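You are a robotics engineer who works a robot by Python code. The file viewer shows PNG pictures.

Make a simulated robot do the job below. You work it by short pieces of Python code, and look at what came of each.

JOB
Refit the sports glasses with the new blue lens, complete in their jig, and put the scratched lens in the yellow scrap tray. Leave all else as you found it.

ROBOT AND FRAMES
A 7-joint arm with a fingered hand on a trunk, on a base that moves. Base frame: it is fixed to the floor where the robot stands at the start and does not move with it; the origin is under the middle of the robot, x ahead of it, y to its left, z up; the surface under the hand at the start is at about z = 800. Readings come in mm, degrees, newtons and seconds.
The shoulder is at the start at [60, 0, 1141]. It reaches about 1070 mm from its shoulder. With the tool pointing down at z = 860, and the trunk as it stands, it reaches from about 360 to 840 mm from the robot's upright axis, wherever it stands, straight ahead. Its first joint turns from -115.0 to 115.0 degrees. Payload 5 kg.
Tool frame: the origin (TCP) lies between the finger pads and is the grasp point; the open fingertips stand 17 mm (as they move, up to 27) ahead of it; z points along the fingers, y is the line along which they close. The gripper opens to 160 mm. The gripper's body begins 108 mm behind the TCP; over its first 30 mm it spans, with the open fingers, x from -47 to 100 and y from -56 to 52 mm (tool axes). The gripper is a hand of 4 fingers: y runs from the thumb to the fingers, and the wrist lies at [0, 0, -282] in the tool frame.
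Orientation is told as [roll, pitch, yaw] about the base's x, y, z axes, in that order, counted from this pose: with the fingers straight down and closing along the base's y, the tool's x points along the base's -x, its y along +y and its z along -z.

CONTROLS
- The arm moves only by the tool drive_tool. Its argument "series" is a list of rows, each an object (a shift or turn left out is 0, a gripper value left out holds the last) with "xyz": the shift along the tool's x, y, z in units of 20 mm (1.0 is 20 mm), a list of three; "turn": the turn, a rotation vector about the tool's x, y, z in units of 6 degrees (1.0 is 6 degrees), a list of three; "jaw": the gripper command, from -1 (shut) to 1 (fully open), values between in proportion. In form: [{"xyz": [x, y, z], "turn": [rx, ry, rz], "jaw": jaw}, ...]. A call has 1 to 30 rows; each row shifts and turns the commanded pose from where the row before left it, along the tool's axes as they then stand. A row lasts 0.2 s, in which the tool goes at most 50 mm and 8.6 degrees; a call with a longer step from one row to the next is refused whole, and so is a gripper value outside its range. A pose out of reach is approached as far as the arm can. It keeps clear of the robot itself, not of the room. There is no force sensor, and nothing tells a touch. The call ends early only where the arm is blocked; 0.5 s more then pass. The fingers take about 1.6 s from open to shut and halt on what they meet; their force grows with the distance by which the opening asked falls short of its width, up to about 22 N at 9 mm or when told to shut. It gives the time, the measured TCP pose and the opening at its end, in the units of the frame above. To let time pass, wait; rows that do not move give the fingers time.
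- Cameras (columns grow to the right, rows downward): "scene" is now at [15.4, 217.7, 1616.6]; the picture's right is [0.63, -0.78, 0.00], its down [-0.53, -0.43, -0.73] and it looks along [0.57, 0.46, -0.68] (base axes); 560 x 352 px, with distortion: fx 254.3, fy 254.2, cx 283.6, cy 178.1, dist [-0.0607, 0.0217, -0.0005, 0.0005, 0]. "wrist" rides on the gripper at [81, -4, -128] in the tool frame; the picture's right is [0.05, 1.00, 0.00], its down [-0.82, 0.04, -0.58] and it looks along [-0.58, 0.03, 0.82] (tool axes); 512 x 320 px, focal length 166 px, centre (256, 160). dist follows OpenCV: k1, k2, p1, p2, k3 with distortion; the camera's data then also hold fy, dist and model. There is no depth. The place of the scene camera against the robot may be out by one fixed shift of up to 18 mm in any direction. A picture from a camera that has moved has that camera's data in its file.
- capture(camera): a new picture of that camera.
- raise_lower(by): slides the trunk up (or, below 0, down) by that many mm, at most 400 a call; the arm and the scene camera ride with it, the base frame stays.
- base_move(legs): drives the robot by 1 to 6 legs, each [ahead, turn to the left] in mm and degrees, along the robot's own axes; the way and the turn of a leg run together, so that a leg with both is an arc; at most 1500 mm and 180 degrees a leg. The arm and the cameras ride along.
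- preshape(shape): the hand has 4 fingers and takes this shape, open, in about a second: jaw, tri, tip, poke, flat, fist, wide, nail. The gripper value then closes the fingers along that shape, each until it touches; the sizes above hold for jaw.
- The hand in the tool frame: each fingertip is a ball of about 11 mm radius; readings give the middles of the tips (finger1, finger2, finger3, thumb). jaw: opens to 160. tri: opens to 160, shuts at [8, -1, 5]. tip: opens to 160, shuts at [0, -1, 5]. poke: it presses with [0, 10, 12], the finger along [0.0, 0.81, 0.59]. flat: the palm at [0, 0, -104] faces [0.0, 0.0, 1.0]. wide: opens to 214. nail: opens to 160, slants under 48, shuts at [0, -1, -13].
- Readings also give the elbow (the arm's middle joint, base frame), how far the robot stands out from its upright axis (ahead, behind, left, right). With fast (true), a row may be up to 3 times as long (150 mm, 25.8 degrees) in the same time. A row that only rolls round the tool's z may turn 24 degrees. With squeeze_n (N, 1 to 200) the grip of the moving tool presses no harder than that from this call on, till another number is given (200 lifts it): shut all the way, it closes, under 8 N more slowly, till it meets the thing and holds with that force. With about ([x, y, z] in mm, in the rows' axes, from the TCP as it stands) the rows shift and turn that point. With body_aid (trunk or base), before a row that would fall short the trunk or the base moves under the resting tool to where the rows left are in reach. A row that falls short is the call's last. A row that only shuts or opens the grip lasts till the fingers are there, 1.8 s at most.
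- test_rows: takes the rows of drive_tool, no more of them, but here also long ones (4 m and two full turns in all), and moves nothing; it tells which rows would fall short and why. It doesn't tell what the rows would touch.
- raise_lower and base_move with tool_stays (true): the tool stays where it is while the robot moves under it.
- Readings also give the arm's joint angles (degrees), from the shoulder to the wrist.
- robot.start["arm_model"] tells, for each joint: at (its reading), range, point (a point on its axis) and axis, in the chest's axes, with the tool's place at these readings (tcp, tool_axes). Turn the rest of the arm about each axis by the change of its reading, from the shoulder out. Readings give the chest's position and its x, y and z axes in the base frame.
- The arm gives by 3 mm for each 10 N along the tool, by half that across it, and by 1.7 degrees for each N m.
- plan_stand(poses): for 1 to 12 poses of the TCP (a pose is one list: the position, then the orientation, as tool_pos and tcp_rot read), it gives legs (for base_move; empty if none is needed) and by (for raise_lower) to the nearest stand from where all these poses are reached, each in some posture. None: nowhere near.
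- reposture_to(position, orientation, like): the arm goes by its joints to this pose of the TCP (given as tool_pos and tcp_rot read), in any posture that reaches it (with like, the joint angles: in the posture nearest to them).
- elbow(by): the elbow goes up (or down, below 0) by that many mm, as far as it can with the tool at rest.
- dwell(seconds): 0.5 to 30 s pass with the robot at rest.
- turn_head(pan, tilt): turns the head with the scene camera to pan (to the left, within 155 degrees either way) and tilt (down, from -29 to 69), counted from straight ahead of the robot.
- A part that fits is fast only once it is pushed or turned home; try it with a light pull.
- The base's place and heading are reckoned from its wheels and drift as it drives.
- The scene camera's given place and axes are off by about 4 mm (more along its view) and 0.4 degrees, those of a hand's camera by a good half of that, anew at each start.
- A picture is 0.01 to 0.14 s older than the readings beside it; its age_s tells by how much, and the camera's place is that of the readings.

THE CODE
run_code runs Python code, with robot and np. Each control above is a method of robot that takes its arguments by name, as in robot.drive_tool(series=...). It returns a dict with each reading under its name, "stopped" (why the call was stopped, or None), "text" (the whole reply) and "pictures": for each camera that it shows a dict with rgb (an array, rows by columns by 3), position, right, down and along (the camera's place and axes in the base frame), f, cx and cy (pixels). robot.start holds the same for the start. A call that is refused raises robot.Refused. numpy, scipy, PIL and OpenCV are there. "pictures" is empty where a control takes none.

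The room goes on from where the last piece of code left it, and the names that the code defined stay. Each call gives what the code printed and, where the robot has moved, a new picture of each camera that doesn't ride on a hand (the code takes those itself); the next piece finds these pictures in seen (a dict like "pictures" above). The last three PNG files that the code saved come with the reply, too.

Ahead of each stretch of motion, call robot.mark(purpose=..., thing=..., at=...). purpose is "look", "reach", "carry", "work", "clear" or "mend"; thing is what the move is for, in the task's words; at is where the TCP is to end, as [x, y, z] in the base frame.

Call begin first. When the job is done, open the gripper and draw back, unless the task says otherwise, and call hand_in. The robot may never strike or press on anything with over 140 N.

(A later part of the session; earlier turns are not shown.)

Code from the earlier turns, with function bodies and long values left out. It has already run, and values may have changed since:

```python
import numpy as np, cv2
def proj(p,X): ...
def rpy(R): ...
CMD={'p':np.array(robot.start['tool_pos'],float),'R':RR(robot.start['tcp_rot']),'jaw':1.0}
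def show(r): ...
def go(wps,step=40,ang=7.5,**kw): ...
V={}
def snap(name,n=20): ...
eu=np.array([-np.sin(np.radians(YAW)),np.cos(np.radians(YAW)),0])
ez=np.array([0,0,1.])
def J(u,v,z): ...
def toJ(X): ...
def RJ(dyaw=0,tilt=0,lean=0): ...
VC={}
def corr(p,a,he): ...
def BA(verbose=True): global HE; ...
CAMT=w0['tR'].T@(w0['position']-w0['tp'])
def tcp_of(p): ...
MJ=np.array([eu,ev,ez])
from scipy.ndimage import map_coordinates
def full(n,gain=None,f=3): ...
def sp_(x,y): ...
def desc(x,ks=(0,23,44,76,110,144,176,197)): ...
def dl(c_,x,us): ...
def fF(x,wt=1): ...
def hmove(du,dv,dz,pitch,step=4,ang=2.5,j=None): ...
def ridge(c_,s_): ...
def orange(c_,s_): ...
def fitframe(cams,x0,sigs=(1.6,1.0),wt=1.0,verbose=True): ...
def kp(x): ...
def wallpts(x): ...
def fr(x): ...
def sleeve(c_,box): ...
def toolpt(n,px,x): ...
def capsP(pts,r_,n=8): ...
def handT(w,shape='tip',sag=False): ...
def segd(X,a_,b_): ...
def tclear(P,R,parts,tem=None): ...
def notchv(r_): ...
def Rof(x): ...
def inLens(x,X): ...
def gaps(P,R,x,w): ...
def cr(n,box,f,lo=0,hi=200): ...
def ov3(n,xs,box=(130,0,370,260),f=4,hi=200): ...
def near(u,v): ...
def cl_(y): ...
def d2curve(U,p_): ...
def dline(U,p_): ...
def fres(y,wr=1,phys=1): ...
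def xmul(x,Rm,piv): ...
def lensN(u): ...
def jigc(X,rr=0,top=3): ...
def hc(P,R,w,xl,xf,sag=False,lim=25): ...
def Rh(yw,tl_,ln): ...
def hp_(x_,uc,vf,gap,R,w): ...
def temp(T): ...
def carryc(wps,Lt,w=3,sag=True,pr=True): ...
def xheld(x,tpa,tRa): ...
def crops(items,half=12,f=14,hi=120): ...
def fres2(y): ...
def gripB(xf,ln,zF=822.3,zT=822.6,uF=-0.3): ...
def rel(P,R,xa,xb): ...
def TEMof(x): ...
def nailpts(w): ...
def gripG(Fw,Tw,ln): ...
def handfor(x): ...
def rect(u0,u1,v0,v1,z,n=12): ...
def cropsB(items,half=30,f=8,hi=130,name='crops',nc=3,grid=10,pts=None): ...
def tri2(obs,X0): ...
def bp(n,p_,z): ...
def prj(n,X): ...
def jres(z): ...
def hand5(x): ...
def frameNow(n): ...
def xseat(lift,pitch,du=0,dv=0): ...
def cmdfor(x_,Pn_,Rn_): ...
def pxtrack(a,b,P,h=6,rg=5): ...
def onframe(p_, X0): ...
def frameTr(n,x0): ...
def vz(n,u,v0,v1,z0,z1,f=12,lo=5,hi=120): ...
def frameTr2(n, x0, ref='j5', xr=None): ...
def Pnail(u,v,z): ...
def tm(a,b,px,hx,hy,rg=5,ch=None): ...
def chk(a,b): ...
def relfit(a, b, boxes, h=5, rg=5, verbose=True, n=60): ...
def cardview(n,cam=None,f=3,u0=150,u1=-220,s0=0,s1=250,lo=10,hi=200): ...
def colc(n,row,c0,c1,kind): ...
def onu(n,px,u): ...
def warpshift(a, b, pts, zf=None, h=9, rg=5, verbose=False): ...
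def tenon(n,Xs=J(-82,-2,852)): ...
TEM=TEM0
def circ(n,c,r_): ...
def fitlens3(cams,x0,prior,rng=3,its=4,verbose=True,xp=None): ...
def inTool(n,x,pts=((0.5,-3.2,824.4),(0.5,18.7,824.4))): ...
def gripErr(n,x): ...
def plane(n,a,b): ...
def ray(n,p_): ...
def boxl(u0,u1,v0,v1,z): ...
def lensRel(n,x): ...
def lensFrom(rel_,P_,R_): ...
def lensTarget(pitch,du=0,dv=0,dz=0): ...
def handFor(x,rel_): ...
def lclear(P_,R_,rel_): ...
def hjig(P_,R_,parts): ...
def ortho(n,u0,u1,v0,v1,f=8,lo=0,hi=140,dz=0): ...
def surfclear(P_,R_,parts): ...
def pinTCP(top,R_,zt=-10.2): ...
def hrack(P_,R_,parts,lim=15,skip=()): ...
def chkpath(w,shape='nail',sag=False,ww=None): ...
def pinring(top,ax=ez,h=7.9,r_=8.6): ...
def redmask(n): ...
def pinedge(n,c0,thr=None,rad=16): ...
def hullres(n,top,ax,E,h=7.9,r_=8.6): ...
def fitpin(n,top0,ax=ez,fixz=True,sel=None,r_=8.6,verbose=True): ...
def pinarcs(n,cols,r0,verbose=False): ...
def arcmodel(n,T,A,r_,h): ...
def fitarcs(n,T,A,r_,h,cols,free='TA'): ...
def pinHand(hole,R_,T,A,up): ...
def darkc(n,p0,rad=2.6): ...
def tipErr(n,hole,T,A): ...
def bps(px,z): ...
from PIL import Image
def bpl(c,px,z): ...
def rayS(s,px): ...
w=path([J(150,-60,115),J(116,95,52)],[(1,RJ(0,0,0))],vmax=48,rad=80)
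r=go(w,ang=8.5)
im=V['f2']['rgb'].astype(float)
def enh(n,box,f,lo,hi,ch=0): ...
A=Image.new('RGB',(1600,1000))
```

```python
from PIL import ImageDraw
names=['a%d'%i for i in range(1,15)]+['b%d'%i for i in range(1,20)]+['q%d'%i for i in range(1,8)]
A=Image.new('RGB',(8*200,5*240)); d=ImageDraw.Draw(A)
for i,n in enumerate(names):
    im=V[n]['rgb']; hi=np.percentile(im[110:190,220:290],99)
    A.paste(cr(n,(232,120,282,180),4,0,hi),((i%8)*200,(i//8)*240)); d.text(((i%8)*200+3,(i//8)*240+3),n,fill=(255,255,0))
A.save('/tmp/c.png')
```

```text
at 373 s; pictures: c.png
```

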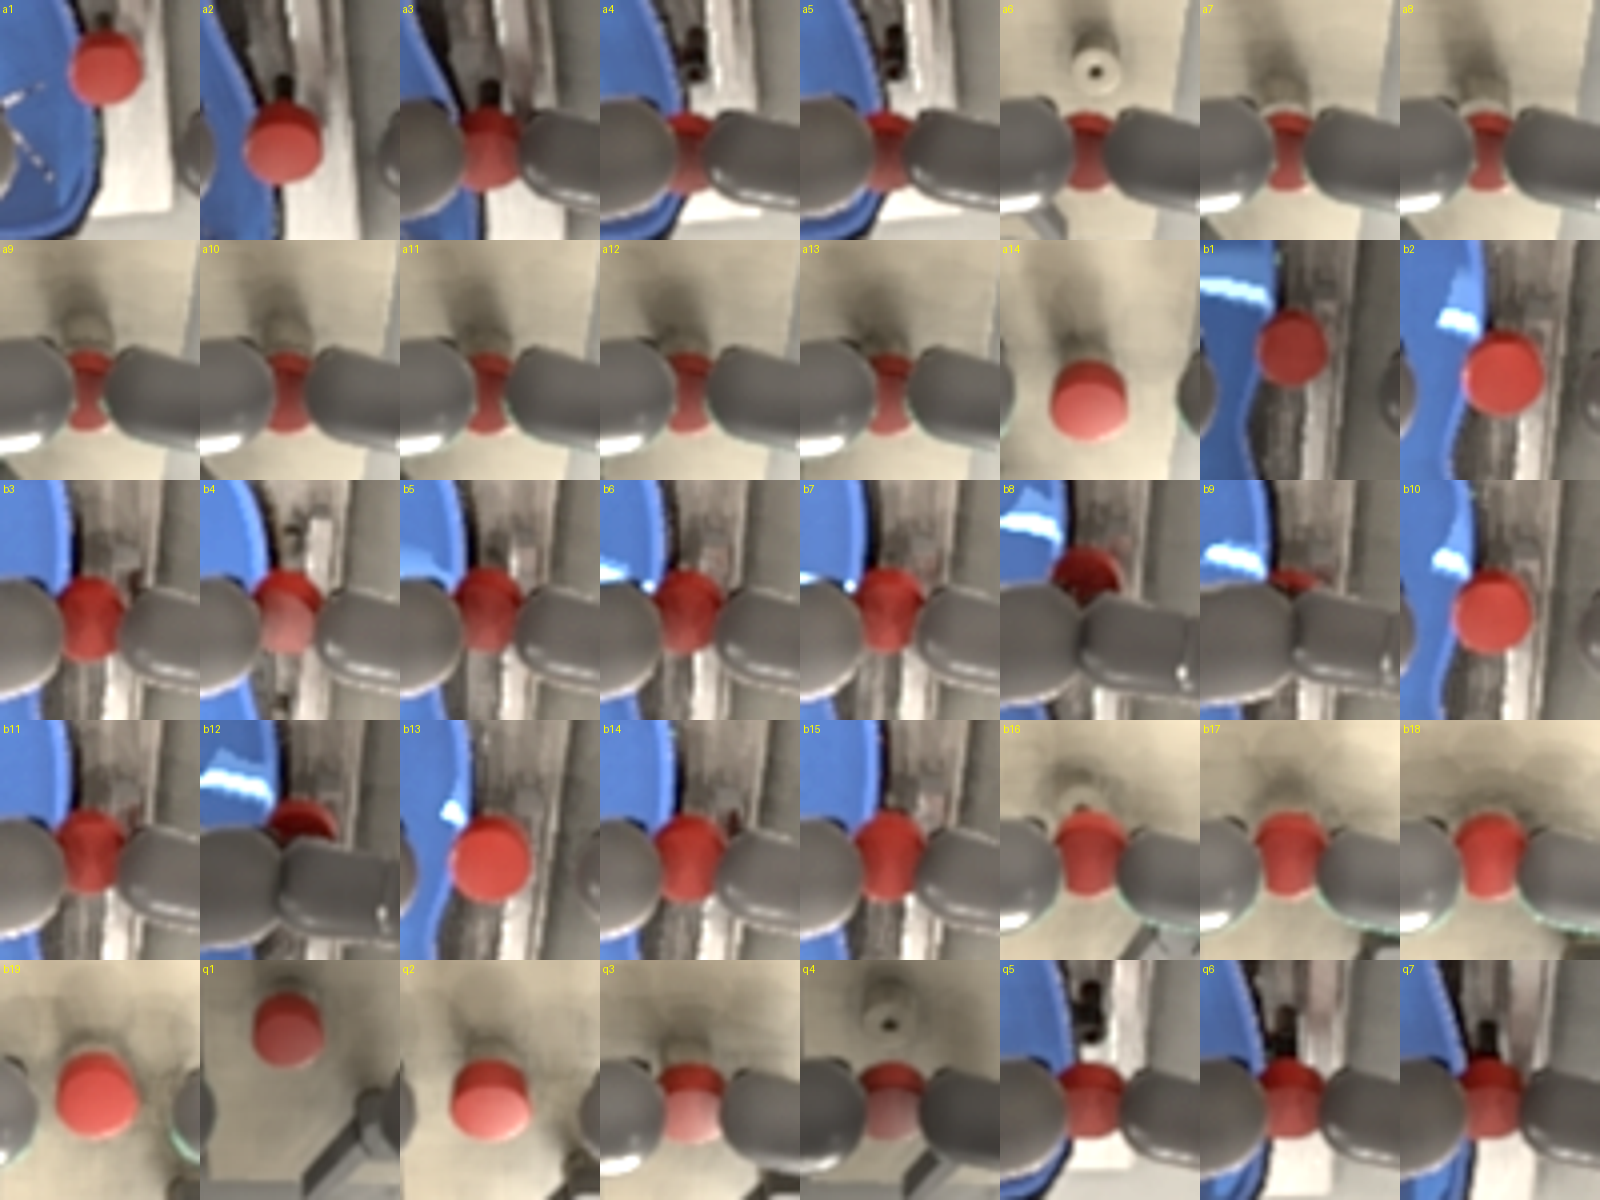

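```python
def pinrad(n,top,ang=np.r_[-20:201:10]):
    # mean radius (mm) of the head's top rim on the side away from the camera, by the half-way redness
    im=V[n]['rgb'].astype(float); im=(im/255)**2.2
    c=VC[n]; a=c['right']-ez*(c['right']@ez); a/=np.linalg.norm(a); b=np.cross(a,ez); b*=np.sign(b@c['down'])
    s=np.arange(3,13,.05); out=[]
    for t in np.radians(ang):
        d=np.cos(t)*a+np.sin(t)*b; U=proj(c,top+s[:,None]*d)
        ch=[map_coordinates(im[...,k],[U[:,1],U[:,0]],order=1) for k in range(3)]
        k=ch[0][-20:].mean()/ch[1][-20:].mean(); m=ch[0]-k*ch[1]; m/=m[:30].mean()
        j=np.argmax(m<.5); out.append((np.cos(t),np.sin(t),s[j]))
    o=np.array(out); x=np.linalg.lstsq(np.c_[o[:,:2],np.ones(len(o))],o[:,2],rcond=None)[0]
    return top+x[0]*a+x[1]*b,x[2]
def pinr(n,top):
    for i in range(3): top,r_=pinrad(n,top)
    P_,R_=tcp_of(VC[n]); print(n,toJ(top).round(1),'r',round(r_,2),'dist',np.linalg.norm(top-VC[n]['position']).round(0),'in tool',((top-P_)@R_).round(1)); return top,r_
for n,t in [('q1',J(-252,1.9,823.7)),('q2',J(-252,1.9,823.7)),('b19',J(-252,1.9,823.7)),('a14',J(-195.7,3.5,823.7)),('b1',J(30.5,31.2,839)),('q11',J(-29.5,31.2,839))]:
    try: pinr(n,t)
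    except Exception as e: print(n,e)
for z in (8.5,14.2): pinr('f2',bp('f2',(261.5,129.8),z))
```

```text
q1 [-258.4    4.2  823.7] r 6.42 dist 174.0 in tool [ 5.3 60.7 13.8]
q2 [-253.2   -3.2  823.7] r 4.19 dist 160.0 in tool [-6.8 56.5 -8.6]
b19 [-251.9    7.2  823.7] r 5.89 dist 155.0 in tool [ 5.9 56.7 -7.4]
a14 [-201.3    4.4  823.7] r 5.63 dist 152.0 in tool [ -3.3 -52.2 -11.3]
b1 [ 30.9  31.5 839. ] r 8.66 dist 161.0 in tool [-2.4 -0.7  9.2]
q11 [-29.8  31.6 839. ] r 8.73 dist 157.0 in tool [ 1.2 -1.7  6.5]
f2 [117.5 100.3   8.5] r 8.43 dist 191.0 in tool [ 0.6  6.5 44.3]
f2 [120.1  99.9  14.2] r 8.17 dist 185.0 in tool [ 3.2  6.2 38.6]
at 373 s; pictures: none, as the robot has not moved
```

```python
for n,t in [('q1',J(-195.7,3.5,823.7)),('q2',J(-195.7,3.5,823.7)),('b19',J(-195.7,3.5,823.7)),('a14',J(-252,1.9,823.7)),('a1',J(-29.5,31.2,839)),('a2',J(-29.5,31.2,839)),('b2',J(30.5,31.2,839))]:
    try: pinr(n,t)
    except Exception as e: print(n,e)
def overl(n,curves,box,f,hi):
    im=cr(n,box,f,0,hi); d=ImageDraw.Draw(im)
    for C in curves:
        U=(proj(VC[n],C)-box[:2]+.5)*f; d.line([tuple(u) for u in U],fill=(0,255,255))
    return im
t,_=pinr('f2',bp('f2',(261.5,129.8),8.5)); t2,_=pinr('q1',J(-195.7,3.5,823.7))
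A=Image.new('RGB',(1500,750)); A.paste(overl('f2',pinring(t,ez,8.5,8.4),(247,114,277,144),25,110),(0,0))
c=proj(VC['q1'],t2)[0].astype(int); A.paste(overl('q1',pinring(t2,ez,8.5,8.4),(c[0]-15,c[1]-15,c[0]+15,c[1]+15),25,150),(750,0)); A.save('/tmp/c.png')
```

```text
q1 [-195.8    3.5  823.7] r 8.48 dist 160.0 in tool [ 4.6 -1.8 12.2]
q2 [-195.8    3.7  823.7] r 8.46 dist 143.0 in tool [ -0.   -0.8 -11.3]
b19 [-195.7    2.9  823.7] r 8.21 dist 142.0 in tool [  2.    0.6 -11.2]
a14 [-252.7    2.6  823.7] r 8.39 dist 145.0 in tool [ -5.2  -0.8 -11.5]
a1 [-29.5  31.3 839. ] r 8.72 dist 163.0 in tool [ 4.7  2.3 14.8]
a2 [-29.5  32.  839. ] r 8.38 dist 144.0 in tool [ -1.6  -2.1 -10.1]
b2 [ 30.9  31.3 839. ] r 8.84 dist 143.0 in tool [ 2.1  1.5 -8.9]
f2 [117.5 100.3   8.5] r 8.43 dist 191.0 in tool [ 0.6  6.5 44.3]
q1 [-195.8    3.5  823.7] r 8.48 dist 160.0 in tool [ 4.6 -1.8 12.2]
at 373 s; pictures: c.png
```

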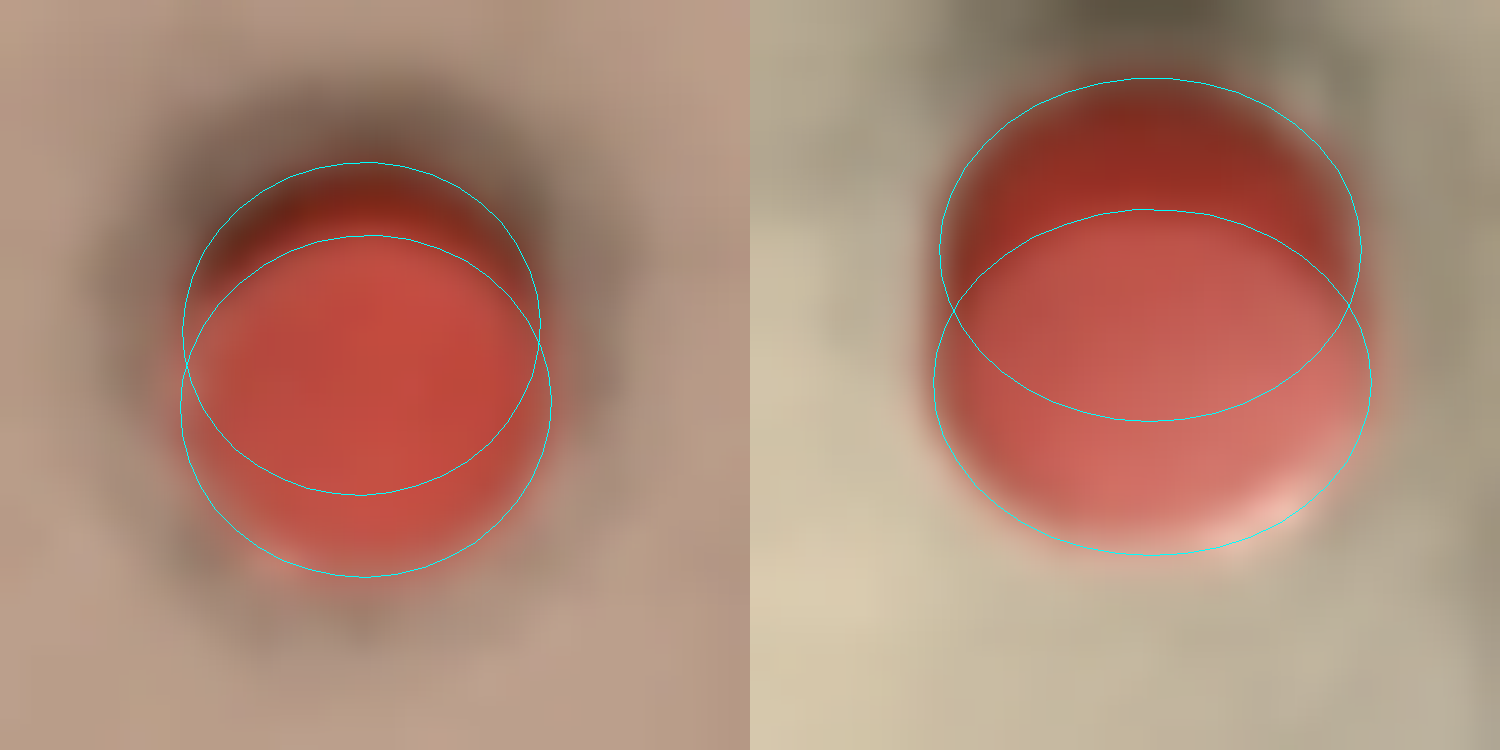

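```python
for n in ['a2','a3','a4','a6','a13','b2','b3','b4','b5','b7','b11','b14','b15','b16','b18','q2','q3','q4','q7','q8','q10']:
    t=V[n]['tips']; Rm=V[n]['tR']; print(n,toJ(V[n]['tp']).round(1),rpy(Rm).round(0),'w~',round(t[1,1]-t[3,1]-23.5,1),t.round(0).tolist())
```

```text
a2 [-28.5  34.4 828.9] [  0.  -4. -88.] w~ 34.4 [[30.0, 122.0, -12.0], [1.0, 28.0, -13.0], [-31.0, 125.0, -15.0], [0.0, -30.0, -14.0]]
a3 [-27.1  33.1 829.7] [  0.  -4. -88.] w~ 10.4 [[29.0, 117.0, -8.0], [-1.0, 14.0, -12.0], [-31.0, 121.0, -11.0], [-1.0, -20.0, -16.0]]
a4 [-27.   32.7 860.7] [  0.  -4. -88.] w~ 4.1 [[30.0, 96.0, 4.0], [0.0, 11.0, -12.0], [-30.0, 95.0, 4.0], [-0.0, -17.0, -14.0]]
a6 [-253.8    6.5  848.4] [  -0.   -2. -168.] w~ 4.1 [[30.0, 96.0, 4.0], [-0.0, 11.0, -12.0], [-31.0, 96.0, 5.0], [-0.0, -17.0, -14.0]]
a13 [-254.9    7.6  812.8] [  -0.   -2. -168.] w~ 5.2 [[30.0, 98.0, 3.0], [-0.0, 12.0, -12.0], [-30.0, 98.0, 2.0], [0.0, -17.0, -15.0]]
b2 [ 30.1  29.7 831.2] [  0.   7. -78.] w~ 32.5 [[29.0, 123.0, -13.0], [0.0, 27.0, -11.0], [-30.0, 123.0, -13.0], [0.0, -29.0, -14.0]]
b3 [ 31.3  31.8 830.1] [  0.   7. -78.] w~ 11.9 [[30.0, 108.0, -1.0], [0.0, 16.0, -12.0], [-30.0, 109.0, -2.0], [0.0, -20.0, -16.0]]
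b4 [ 31.2  32.2 865.1] [  0.   7. -78.] w~ 10.9 [[30.0, 101.0, 3.0], [-0.0, 14.0, -12.0], [-30.0, 96.0, 5.0], [-0.0, -20.0, -14.0]]
b5 [ 32.8  32.9 843.5] [  0.   7. -78.] w~ 10.9 [[30.0, 101.0, 3.0], [-0.0, 14.0, -12.0], [-30.0, 96.0, 5.0], [-0.0, -20.0, -14.0]]
b7 [ 31.3  33.  839. ] [  0.   7. -78.] w~ 11.4 [[30.0, 101.0, 3.0], [-0.0, 14.0, -12.0], [-30.0, 96.0, 5.0], [-0.0, -20.0, -15.0]]
b11 [ 32.1  33.3 831.3] [  0.   7. -78.] w~ 8.8 [[30.0, 113.0, -5.0], [-1.0, 14.0, -12.0], [-30.0, 112.0, -4.0], [0.0, -18.0, -14.0]]
b14 [ 31.1  32.4 827.8] [ -2.   7. -76.] w~ 10.4 [[31.0, 113.0, -5.0], [0.0, 14.0, -13.0], [-30.0, 112.0, -4.0], [0.0, -20.0, -15.0]]
b15 [ 31.   32.3 837. ] [ -2.   7. -76.] w~ 10.5 [[30.0, 95.0, 4.0], [0.0, 14.0, -13.0], [-30.0, 95.0, 4.0], [0.0, -20.0, -14.0]]
b16 [-200.9    1.8  832.4] [   3.    5. -168.] w~ 11.2 [[30.0, 94.0, 3.0], [-0.0, 14.0, -11.0], [-30.0, 95.0, 4.0], [0.0, -20.0, -14.0]]
b18 [-198.1    1.9  810.9] [   3.    5. -168.] w~ 11.2 [[30.0, 94.0, 3.0], [-0.0, 14.0, -11.0], [-30.0, 95.0, 4.0], [0.0, -20.0, -14.0]]
q2 [-199.     2.   813.2] [   1.  -10. -168.] w~ 33.1 [[30.0, 124.0, -15.0], [1.0, 28.0, -11.0], [-30.0, 125.0, -14.0], [0.0, -28.0, -14.0]]
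q3 [-199.1    2.1  813.3] [   1.  -10. -168.] w~ 10.4 [[31.0, 110.0, -4.0], [-0.0, 15.0, -12.0], [-30.0, 112.0, -4.0], [0.0, -19.0, -14.0]]
q4 [-198.4    2.1  837.4] [   1.  -10. -168.] w~ 10.9 [[30.0, 94.0, 3.0], [-0.0, 15.0, -12.0], [-30.0, 97.0, 4.0], [0.0, -20.0, -14.0]]
q7 [-30.1  32.1 831.1] [  2. -10. -80.] w~ 9.9 [[30.0, 94.0, 3.0], [0.0, 14.0, -12.0], [-30.0, 97.0, 4.0], [0.0, -20.0, -14.0]]
q8 [-28.7  33.4 828.3] [  2. -10. -80.] w~ 8.5 [[30.0, 94.0, 3.0], [0.0, 14.0, -12.0], [-31.0, 94.0, 4.0], [-0.0, -18.0, -14.0]]
q10 [-31.3  34.2 834.1] [  2. -10. -80.] w~ 8.3 [[30.0, 94.0, 3.0], [-1.0, 14.0, -10.0], [-31.0, 94.0, 4.0], [-0.0, -18.0, -14.0]]
at 373 s; pictures: none, as the robot has not moved
```

```python
H=handT(10,'nail',True)
print(TEM)
for dy in (-8,-2,2,6):
  for ti in (0,1.5,3):
    print(dy,ti,[ (le,)+min([(v,k) for k,v in tclear(J(31,32.9,828.5),RJ(dy,ti,le),H).items()]) for le in (0,3,5,7)], hjig(J(31,32.9,828.5),RJ(dy,ti,5),H))
print([ (n,toJ(V[n]['tp']).round(1),rpy(V[n]['tR']).round(1),tclear(V[n]['tp'],V[n]['tR'],H)) for n in ('b3','b14')])
```

```text
[(array([ 82.,  -2., 838.]), array([ 82.,  -2., 982.])), (array([-82.,  -2., 838.]), array([-82.,  -2., 984.]))]
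-8 0 [(0, -4.2, 'body'), (3, 0.8, 'body'), (5, 4.2, 'body'), (7, 7.7, 'body')] {'thumb': ('plL', 12.4), 'f2': ('fw', 2.8), 'f1': ('tray', -11.4), 'f3': ('tray', -11.5)}
-8 1.5 [(0, -5.6, 'body'), (3, -0.6, 'body'), (5, 3.1, 'body'), (7, 6.7, 'body')] {'thumb': ('plL', 12.2), 'f2': ('fw', 3.0), 'f1': ('tray', -8.9), 'f3': ('tray', -11.5)}
-8 3 [(0, -6.7, 'body'), (3, -1.4, 'body'), (5, 2.0, 'body'), (7, 5.7, 'body')] {'thumb': ('plL', 11.9), 'f2': ('fw', 3.2), 'f1': ('tray', -6.4), 'f3': ('tray', -11.5)}
-2 0 [(0, -2.7, 'body'), (3, 2.5, 'body'), (5, 6.1, 'body'), (7, 9.9, 'body')] {'thumb': ('plL', 12.4), 'f2': ('fw', 2.9), 'f1': ('tray', -11.4), 'f3': ('tray', -11.5)}
-2 1.5 [(0, -4.1, 'body'), (3, 1.7, 'body'), (5, 5.5, 'body'), (7, 9.1, 'body')] {'thumb': ('plL', 12.2), 'f2': ('fw', 3.1), 'f1': ('tray', -8.9), 'f3': ('tray', -11.5)}
-2 3 [(0, -5.2, 'body'), (3, 0.8, 'body'), (5, 4.6, 'body'), (7, 5.7, 'cam')] {'thumb': ('plL', 12.0), 'f2': ('fw', 3.3), 'f1': ('tray', -6.4), 'f3': ('tray', -11.5)}
2 0 [(0, -1.6, 'body'), (3, 3.9, 'body'), (5, 7.5, 'body'), (7, 10.1, 'cam')] {'thumb': ('plL', 12.4), 'f2': ('fw', 2.9), 'f1': ('tray', -11.4), 'f3': ('tray', -11.5)}
2 1.5 [(0, -2.8, 'body'), (3, 3.1, 'body'), (5, 6.3, 'cam'), (7, 6.3, 'cam')] {'thumb': ('plL', 12.2), 'f2': ('fw', 3.1), 'f1': ('tray', -8.9), 'f3': ('tray', -11.5)}
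2 3 [(0, -3.5, 'body'), (3, 2.6, 'body'), (5, 2.3, 'cam'), (7, 2.4, 'cam')] {'thumb': ('plL', 11.9), 'f2': ('fw', 3.4), 'f1': ('tray', -6.4), 'f3': ('tray', -11.5)}
6 0 [(0, -0.6, 'body'), (3, 5.1, 'body'), (5, 6.4, 'cam'), (7, 6.4, 'cam')] {'thumb': ('plL', 12.3), 'f2': ('fw', 2.9), 'f1': ('tray', -11.4), 'f3': ('tray', -11.5)}
6 1.5 [(0, -1.3, 'body'), (3, 3.7, 'cam'), (5, 2.4, 'cam'), (7, 2.4, 'cam')] {'thumb': ('plL', 12.1), 'f2': ('fw', 3.1), 'f1': ('tray', -8.9), 'f3': ('tray', -11.5)}
6 3 [(0, -1.5, 'body'), (3, 0.3, 'cam'), (5, -1.7, 'cam'), (7, -1.6, 'cam')] {'thumb': ('plL', 11.8), 'f2': ('fw', 3.4), 'f1': ('tray', -6.4), 'f3': ('tray', -11.5)}
[('b3', array([ 31.3,  31.8, 830.1]), array([  0.1,   7.1, -77.7]), {'cam': 10.3, 'rod': 16.4, 'body': 10.3, 'thumb': 33.1, 'f2': 53.6, 'f1': 61.1, 'f3': 81.4}), ('b14', array([ 31.1,  32.4, 827.8]), array([ -1.6,   7.1, -76.3]), {'cam': 13.2, 'rod': 20.0, 'body': 12.1, 'thumb': 34.2, 'f2': 54.0, 'f1': 63.9, 'f3': 85.8})]
at 373 s; pictures: none, as the robot has not moved
```

```python
Rf=RJ(0,2.5,4); PFt=J(117.5,100.3,8.5)
Pg=pinTCP(PFt,Rf,-8.5); print(toJ(Pg))
robot.mark(purpose='reach',thing='red pin',at=[float(a) for a in Pg])
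w=[(Pg+ez*32,RJ(0,1.2,2),None,50),(Pg+ez*16,Rf,30/80-1,50),(Pg+ez*8,Rf,None,50),(Pg+ez*5.5,Rf,None,50)]
r=go(w)
snap('u1',40); VC['u1']=corr(V['u1'],np.zeros(6),HE); full('u1'); cr('u1',(216,115,296,185),14,0,110).save('/tmp/c.png')
P_,R_=tcp_of(VC['u1']); print('tcp by cam',toJ(P_).round(1))
```

```text
[118.09293003 102.26833878   0.098567  ]
t 374.1 pos [501.3, 481.6, 9.1] rot [2.7, 4.1, -77.6] w 29.9 stop None | cmd [502.6 479.9   5.6] [  2.5   4.  -77.8]
  tips [[29.7, 125.5, -14.8], [-0.7, 26.3, -12.7], [-30.9, 123.6, -14.1], [0.1, -28.4, -13.8]] q [-42.0, 58.6, 6.9, 82.2, -17.5, 40.9, 28.0] chest [0.3, -0.4, 397.5]
std 2.895906306580306
u1 cam [475.5 550.3 140.6] in tool [  81.9   -4.5 -126.3]
tcp by cam [120.2 100.7   6.9]
at 374 s; pictures: scene, full.png, c.png
```

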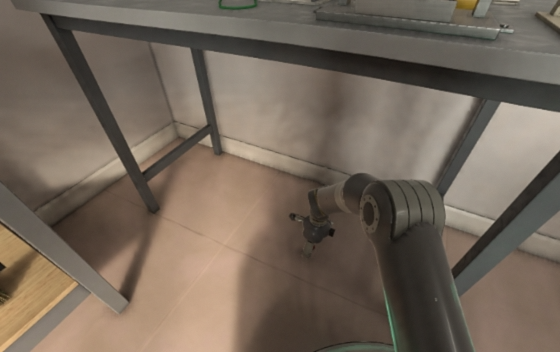

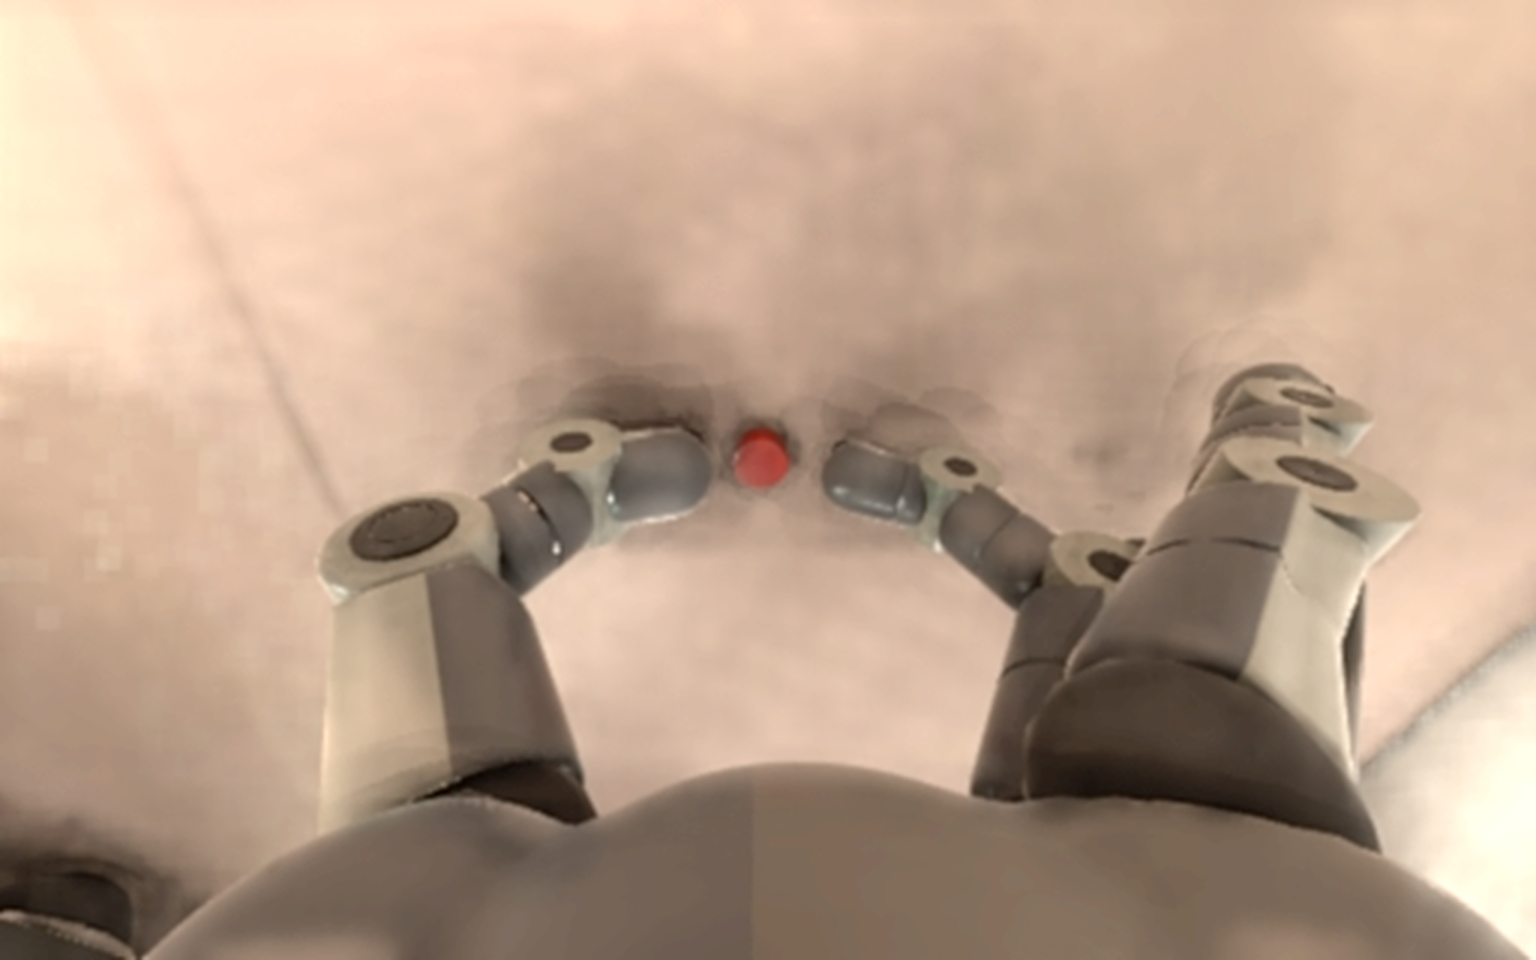

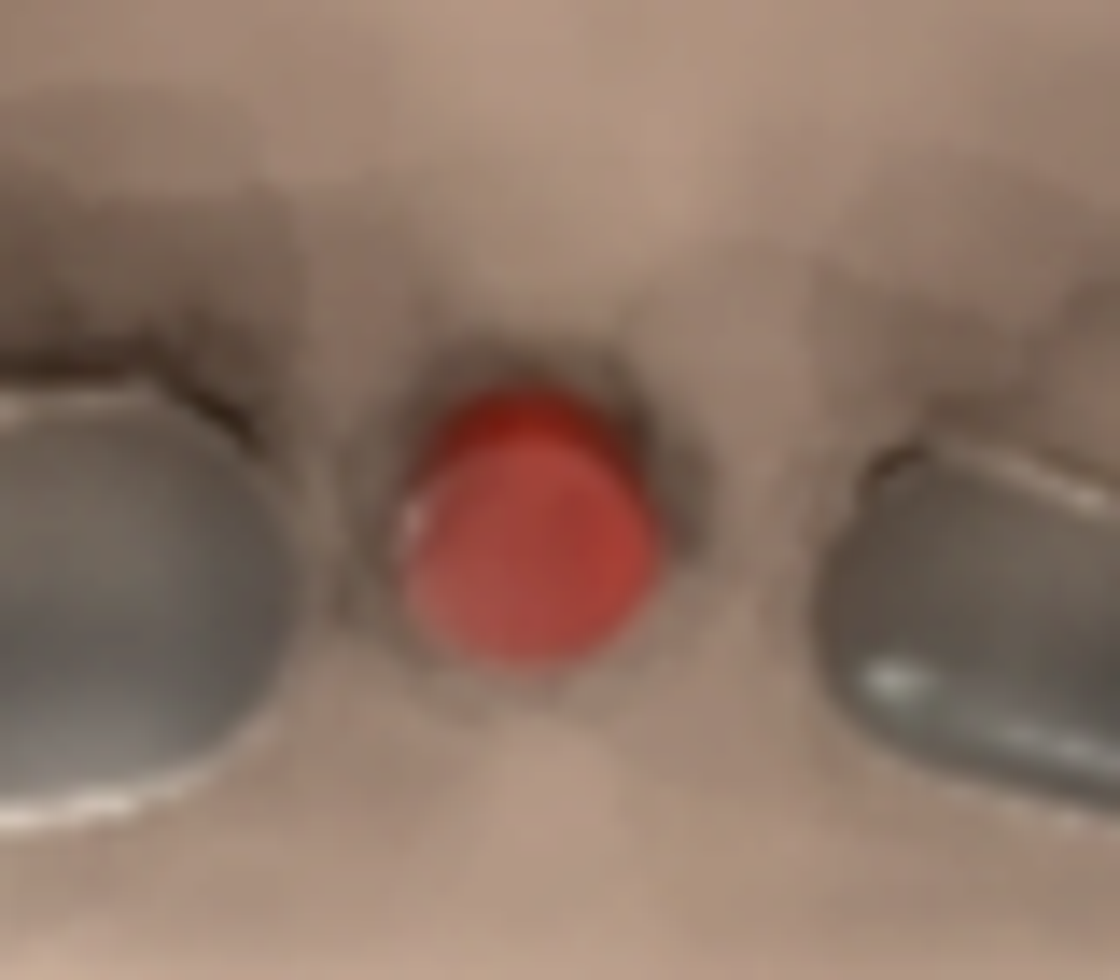

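```python
for z in (7,8.5,10,14): t,_=pinr('u1',bp('u1',(253.5,153.5),z))
t,_=pinr('u1',bp('u1',(253.5,153.5),8.5))
t2,_=pinr('f2',bp('f2',(261.5,129.8),8.5))
for n in ('q2','a2','b2'): 
    P_,R_=tcp_of(VC[n]); print(n,'cam tcp - reading',(MJ@(P_-V[n]['tp'])).round(1),'reading-cmd',(MJ@(V[n]['tp']-V[n]['cp'])).round(1))
for n in ('f2','u1'): 
    P_,R_=tcp_of(VC[n]); print(n,'cam tcp - reading',(MJ@(P_-V[n]['tp'])).round(1),'reading-cmd',(MJ@(V[n]['tp']-V[n]['cp'])).round(1))
print(CAMT,HE)
```

```text
u1 [116.1  99.5   7. ] r 8.04 dist 154.0 in tool [-4.1 -1.3 -0.4]
u1 [116.9  99.4   8.5] r 7.95 dist 152.0 in tool [-3.2 -1.3 -1.8]
u1 [117.8  99.3  10. ] r 7.85 dist 150.0 in tool [-2.2 -1.3 -3.3]
u1 [120.1  99.   14. ] r 7.63 dist 146.0 in tool [ 0.3 -1.4 -7.1]
u1 [116.9  99.4   8.5] r 7.95 dist 152.0 in tool [-3.2 -1.3 -1.8]
f2 [117.5 100.3   8.5] r 8.43 dist 191.0 in tool [ 0.6  6.5 44.3]
q2 cam tcp - reading [ 2.1 -0.2 -0.6] reading-cmd [-0.8  0.9  1.4]
a2 cam tcp - reading [-0.5 -0.1 -0. ] reading-cmd [-0.4 -0.6 -0.6]
b2 cam tcp - reading [-0.2  0.1 -1.3] reading-cmd [-0.1 -1.   0.3]
f2 cam tcp - reading [ 1.1  0.4 -2. ] reading-cmd [-0.2 -1.5  2.8]
u1 cam tcp - reading [ 0.2 -0.7 -2.2] reading-cmd [ 2.  -0.9  3.5]
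[  80.92467538   -3.6        -128.65895583] [-0.69201478  0.18928586 -0.06448608 -0.02790167  0.03220208 -0.01465685]
at 374 s; pictures: none, as the robot has not moved
```

```python
p0=CMD['p'].copy()
r=go([(p0-3.2*eu-4*ez,Rf,None),(p0-3.2*eu-7.5*ez,Rf,None),(p0-3.2*eu-10*ez,Rf,None)])
snap('u2',40); VC['u2']=corr(V['u2'],np.zeros(6),HE); cr('u2',(216,115,296,185),14,0,110).save('/tmp/c.png')
P_,R_=tcp_of(VC['u2']); print('tcp by cam',toJ(P_).round(1),'reading-cmd',(MJ@(V['u2']['tp']-CMD['p'])).round(1))
for z in (7,8.5,10): t,_=pinr('u2',bp('u2',proj(VC['u2'],J(117,99.5,8.5))[0],z))
```

```text
t 375.1 pos [502.9, 478.6, -1.9] rot [2.5, 4.1, -77.6] w 30.4 stop None | cmd [503.2 476.7  -4.4] [  2.5   4.  -77.8]
  tips [[29.7, 125.5, -14.8], [-0.7, 26.3, -12.7], [-30.0, 124.7, -15.2], [-0.7, -27.4, -14.0]] q [-41.8, 59.4, 7.0, 82.0, -17.3, 40.3, 27.9] chest [0.2, -0.5, 397.6]
std 3.1890292291222067
u2 cam [476.2 546.8 132.1] in tool [  81.7   -5.8 -128.9]
tcp by cam [117.  100.4  -1.8] reading-cmd [1.9 0.  2.5]
u2 [115.9  99.3   7. ] r 8.2 dist 145.0 in tool [-0.4 -0.7 -8.9]
u2 [116.8  99.2   8.5] r 8.1 dist 143.0 in tool [  0.6  -0.7 -10.3]
u2 [117.7  99.1  10. ] r 8.0 dist 141.0 in tool [  1.5  -0.8 -11.7]
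at 375 s; pictures: scene, c.png
```

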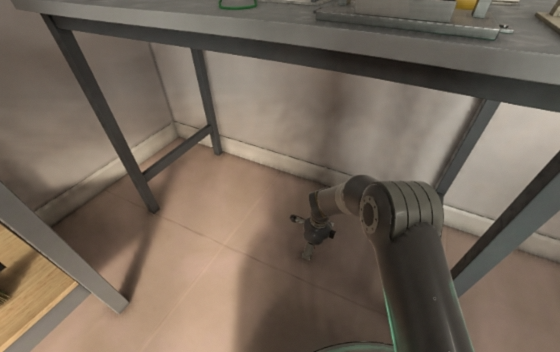

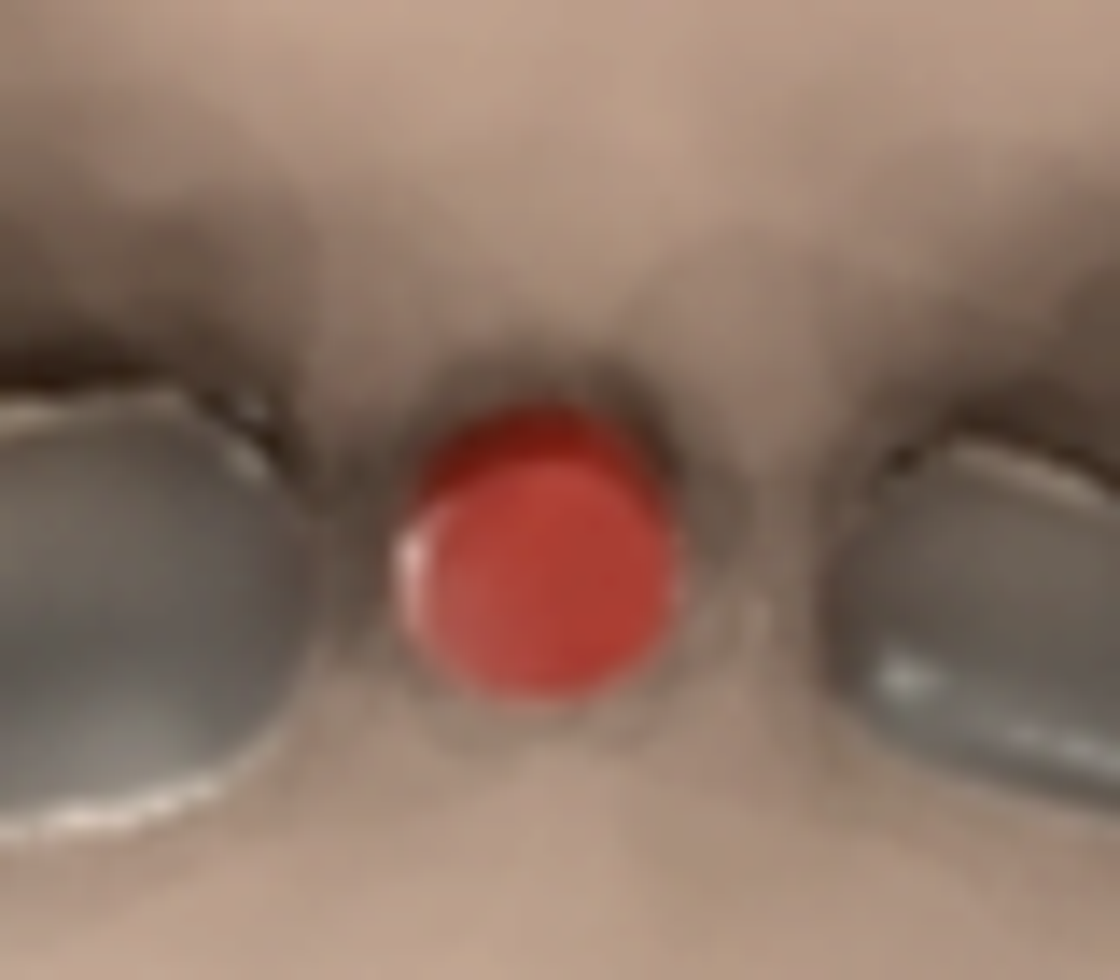

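```python
r=go([(CMD['p']-1.5*ez,Rf,None),(CMD['p']-3*ez,Rf,None)])
snap('u3',40); VC['u3']=corr(V['u3'],np.zeros(6),HE); cr('u3',(216,115,296,185),14,0,110).save('/tmp/c.png')
P_,R_=tcp_of(VC['u3']); print('tcp by cam',toJ(P_).round(1),'reading-cmd',(MJ@(V['u3']['tp']-CMD['p'])).round(1))
for z in (5,7,8.5): t,_=pinr('u3',bp('u3',proj(VC['u3'],J(117,99.5,8.5))[0],z))
for n in ('u2','u3'): 
    t,_=pinr(n,bp(n,proj(VC[n],J(117,99.5,8.5))[0],8.5)); print(n,proj(VC[n],t).round(2))
```

```text
t 375.9 pos [502.6, 478.7, -1.6] rot [2.3, 4.1, -77.7] w 31.2 stop None | cmd [503.2 476.7  -7.4] [  2.5   4.  -77.8]
  tips [[29.7, 125.5, -14.8], [-0.7, 26.3, -12.7], [-30.0, 124.7, -15.2], [-0.5, -28.0, -15.1]] q [-41.6, 59.7, 7.1, 81.6, -17.3, 40.5, 27.7] chest [0.2, -0.6, 397.7]
std 3.1756612829021575
u3 cam [477.9 548.  130.4] in tool [  82.2   -4.3 -126.7]
tcp by cam [117.9 101.6  -3.6] reading-cmd [ 2.  -0.2  5.8]
u3 [115.9  99.8   5. ] r 8.32 dist 145.0 in tool [-1.3 -1.5 -8.7]
u3 [117.1  99.7   7. ] r 8.19 dist 143.0 in tool [  0.   -1.5 -10.6]
u3 [118.   99.6   8.5] r 8.09 dist 141.0 in tool [  1.   -1.6 -12.1]
u2 [116.8  99.2   8.5] r 8.1 dist 143.0 in tool [  0.6  -0.7 -10.3]
u2 [[254.41 156.8 ]]
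u3 [118.   99.6   8.5] r 8.09 dist 141.0 in tool [  1.   -1.6 -12.1]
u3 [[253.43 157.47]]
at 376 s; pictures: scene, c.png
```

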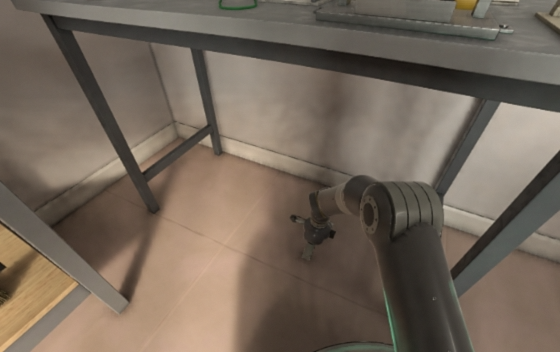

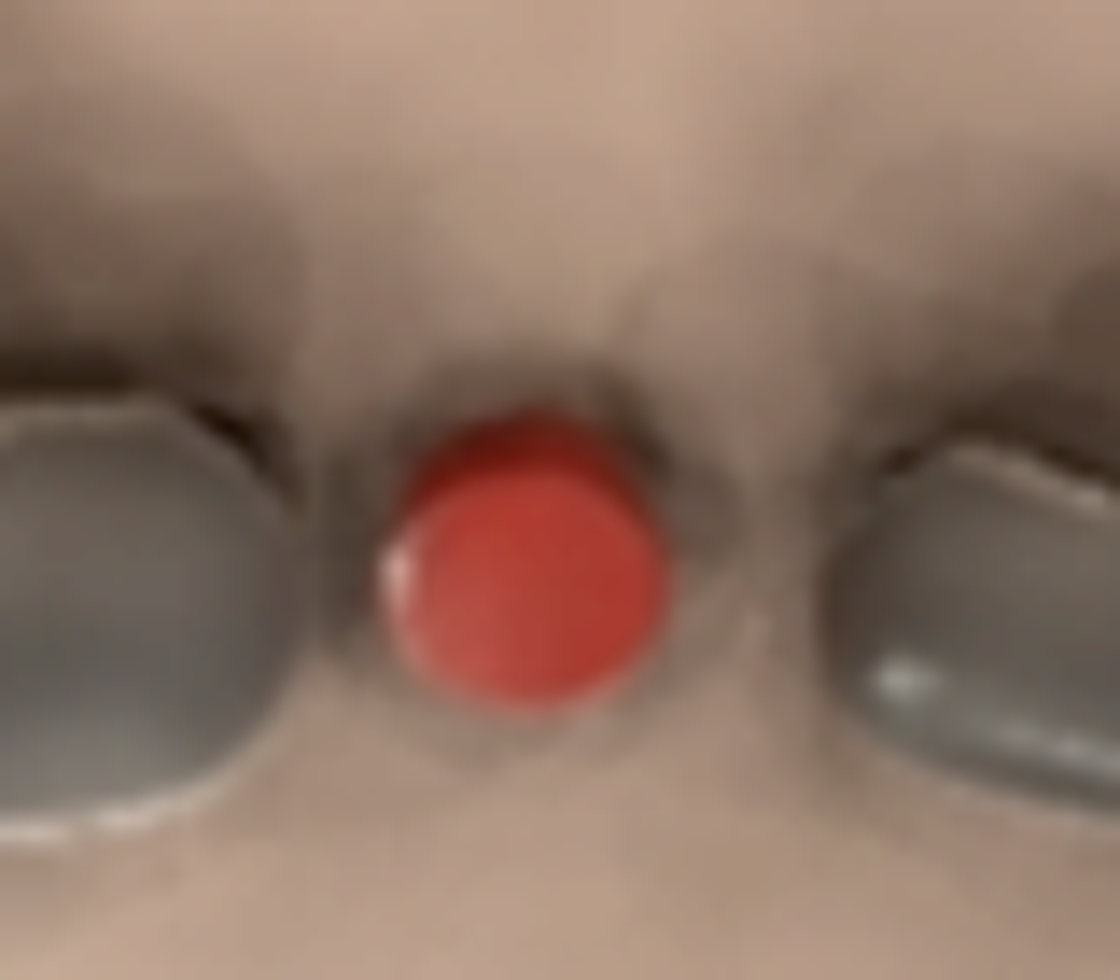

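```python
robot.mark(purpose='reach',thing='red pin',at=[float(a) for a in CMD['p']])
r=robot.drive_tool(series=[{'xyz':[float(a) for a in CMD['R'].T@(1.2*ez)/20]},{'jaw':-1}],squeeze_n=5); CMD['jaw']=-1; CMD['p']=CMD['p']+1.2*ez; show(r)
snap('u4',20); VC['u4']=corr(V['u4'],np.zeros(6),HE); cr('u4',(216,115,296,185),14,0,110).save('/tmp/c.png')
```

```text
t 377.6 pos [502.3, 478.2, -1.4] rot [2.4, 4.1, -77.8] w 10.9 stop None | cmd [503.2 476.7  -6.2] [  2.5   4.  -77.8]
  tips [[30.0, 124.2, -14.4], [-0.7, 9.9, -12.6], [-30.3, 123.7, -14.0], [0.1, -26.1, -14.5]] q [-41.7, 59.5, 7.0, 81.9, -17.2, 40.3, 27.9] chest [0.2, -0.6, 397.6]
std 2.3489040608092817
u4 cam [475.7 546.8 132. ] in tool [  82.    -6.1 -128.2]
at 378 s; pictures: scene, c.png
```

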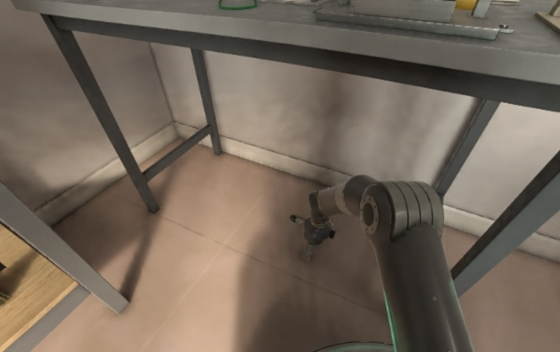

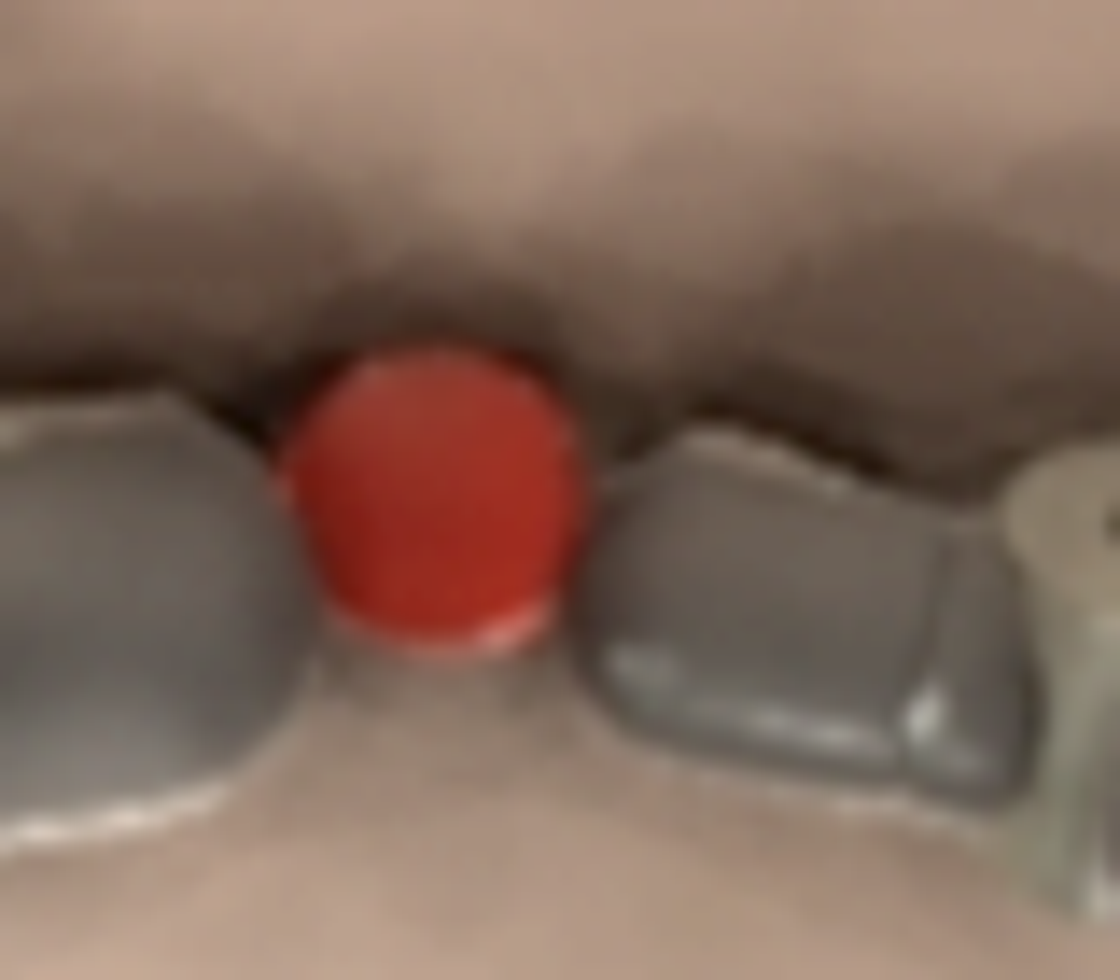

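```python
snap('u4',50); VC['u4']=corr(V['u4'],np.zeros(6),HE)
A=Image.new('RGB',(1500,1000))
for i,n in enumerate(('u3','u4')):
    hi=np.percentile(V[n]['rgb'][140:170,235:270,0],99)
    A.paste(cr(n,(232,135,268,171),14,0,hi),(i*750,0)); A.paste(enh(n,(232,135,268,171),14,0,hi*.6,1),(i*750,500))
A.save('/tmp/c.png'); full('u4')
print(V['u4']['rgb'][137:166,234:260,0])
```

```text
std 2.8756105852998926
u4 cam [475.7 546.8 132. ] in tool [  82.    -6.1 -128.2]
[[31 29 27 26 24 23 22 23 23 23 23 22 21 22 23 24 24 24 24 24 25 27 30 32 33 35]
 [27 26 25 24 22 21 21 21 22 22 21 21 21 21 21 22 23 23 22 22 23 25 28 30 31 32]
 [23 24 23 20 19 19 19 20 22 23 25 26 27 28 27 25 24 23 21 20 21 23 25 29 30 31]
 [19 20 19 15 13 14 16 22 30 33 36 38 39 41 40 38 34 27 21 18 17 18 22 27 29 29]
 [15 14 13 11 12 14 22 35 46 47 47 48 48 49 49 50 47 41 34 27 20 18 20 22 24 26]
 [11 11 10 11 14 22 35 45 52 53 53 52 52 53 54 55 54 52 49 44 33 23 21 21 21 21]
 [10 10 11 13 21 33 45 51 53 55 55 54 54 54 56 56 57 56 56 53 44 32 25 21 20 19]
 [ 8 11 14 19 31 42 49 52 54 55 56 55 55 55 56 57 57 58 57 56 52 43 32 24 20 19]
 [ 7 13 19 27 37 45 50 52 53 55 56 56 56 56 57 57 58 58 58 58 56 49 40 29 22 20]
 [ 9 14 24 33 41 46 49 52 53 54 55 56 56 56 57 58 59 59 59 59 58 53 44 31 24 20]
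 [20 19 31 38 42 45 48 50 53 54 55 55 56 56 57 58 59 60 60 60 58 53 43 33 25 20]
 [29 28 35 39 42 44 47 49 52 54 54 55 55 57 57 58 59 60 60 60 58 54 44 34 27 25]
 [31 35 41 40 41 44 46 49 52 53 54 55 55 56 57 58 59 60 60 60 59 56 47 37 30 29]
 [31 36 40 37 40 43 46 48 51 53 53 54 55 56 57 58 59 60 60 60 60 57 48 38 29 25]
 [30 32 34 34 38 42 45 47 50 52 53 53 54 55 56 57 58 59 60 60 60 56 48 38 28 22]
 [29 29 30 32 35 41 44 46 49 52 53 53 54 55 56 57 58 59 60 60 60 55 46 36 26 22]
 [29 28 28 30 33 38 43 46 49 52 53 54 54 55 56 57 59 59 60 60 59 53 42 30 24 23]
 [29 28 28 29 30 36 41 45 49 52 54 55 55 56 57 58 59 60 61 61 58 51 37 27 24 24]
 [30 28 28 28 30 34 40 45 49 53 55 56 56 57 58 58 60 61 61 61 57 46 33 25 24 24]
 [30 28 27 27 30 34 39 45 49 53 56 56 57 57 58 59 60 61 62 60 54 43 29 23 23 24]
 [30 28 26 26 30 34 39 44 49 53 55 56 57 58 59 60 61 62 62 60 54 43 28 21 22 24]
 [29 27 26 26 29 37 42 44 48 52 54 55 56 57 59 59 61 63 67 68 59 42 26 21 21 23]
 [29 27 26 26 28 35 43 47 48 50 52 53 55 56 57 59 65 72 76 72 57 38 25 20 21 23]
 [29 27 26 26 29 33 38 41 45 49 52 55 56 58 59 61 69 77 72 58 43 33 26 21 21 24]
 [29 27 27 28 31 32 33 36 40 44 49 55 57 59 59 59 60 60 53 42 34 33 28 22 23 29]
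 [29 28 28 31 36 33 33 36 39 42 44 48 51 52 52 51 49 46 42 39 35 35 32 25 24 32]
 [30 29 29 34 40 36 35 38 40 43 44 46 47 47 47 47 47 44 42 39 37 37 36 29 26 29]
 [30 30 32 38 41 40 41 41 41 44 46 48 48 48 47 48 48 46 42 40 40 41 40 37 31 28]
 [32 33 37 44 47 48 48 46 45 47 49 50 51 51 51 50 49 47 44 43 44 44 45 46 40 32]]
at 378 s; pictures: c.png, full.png
```

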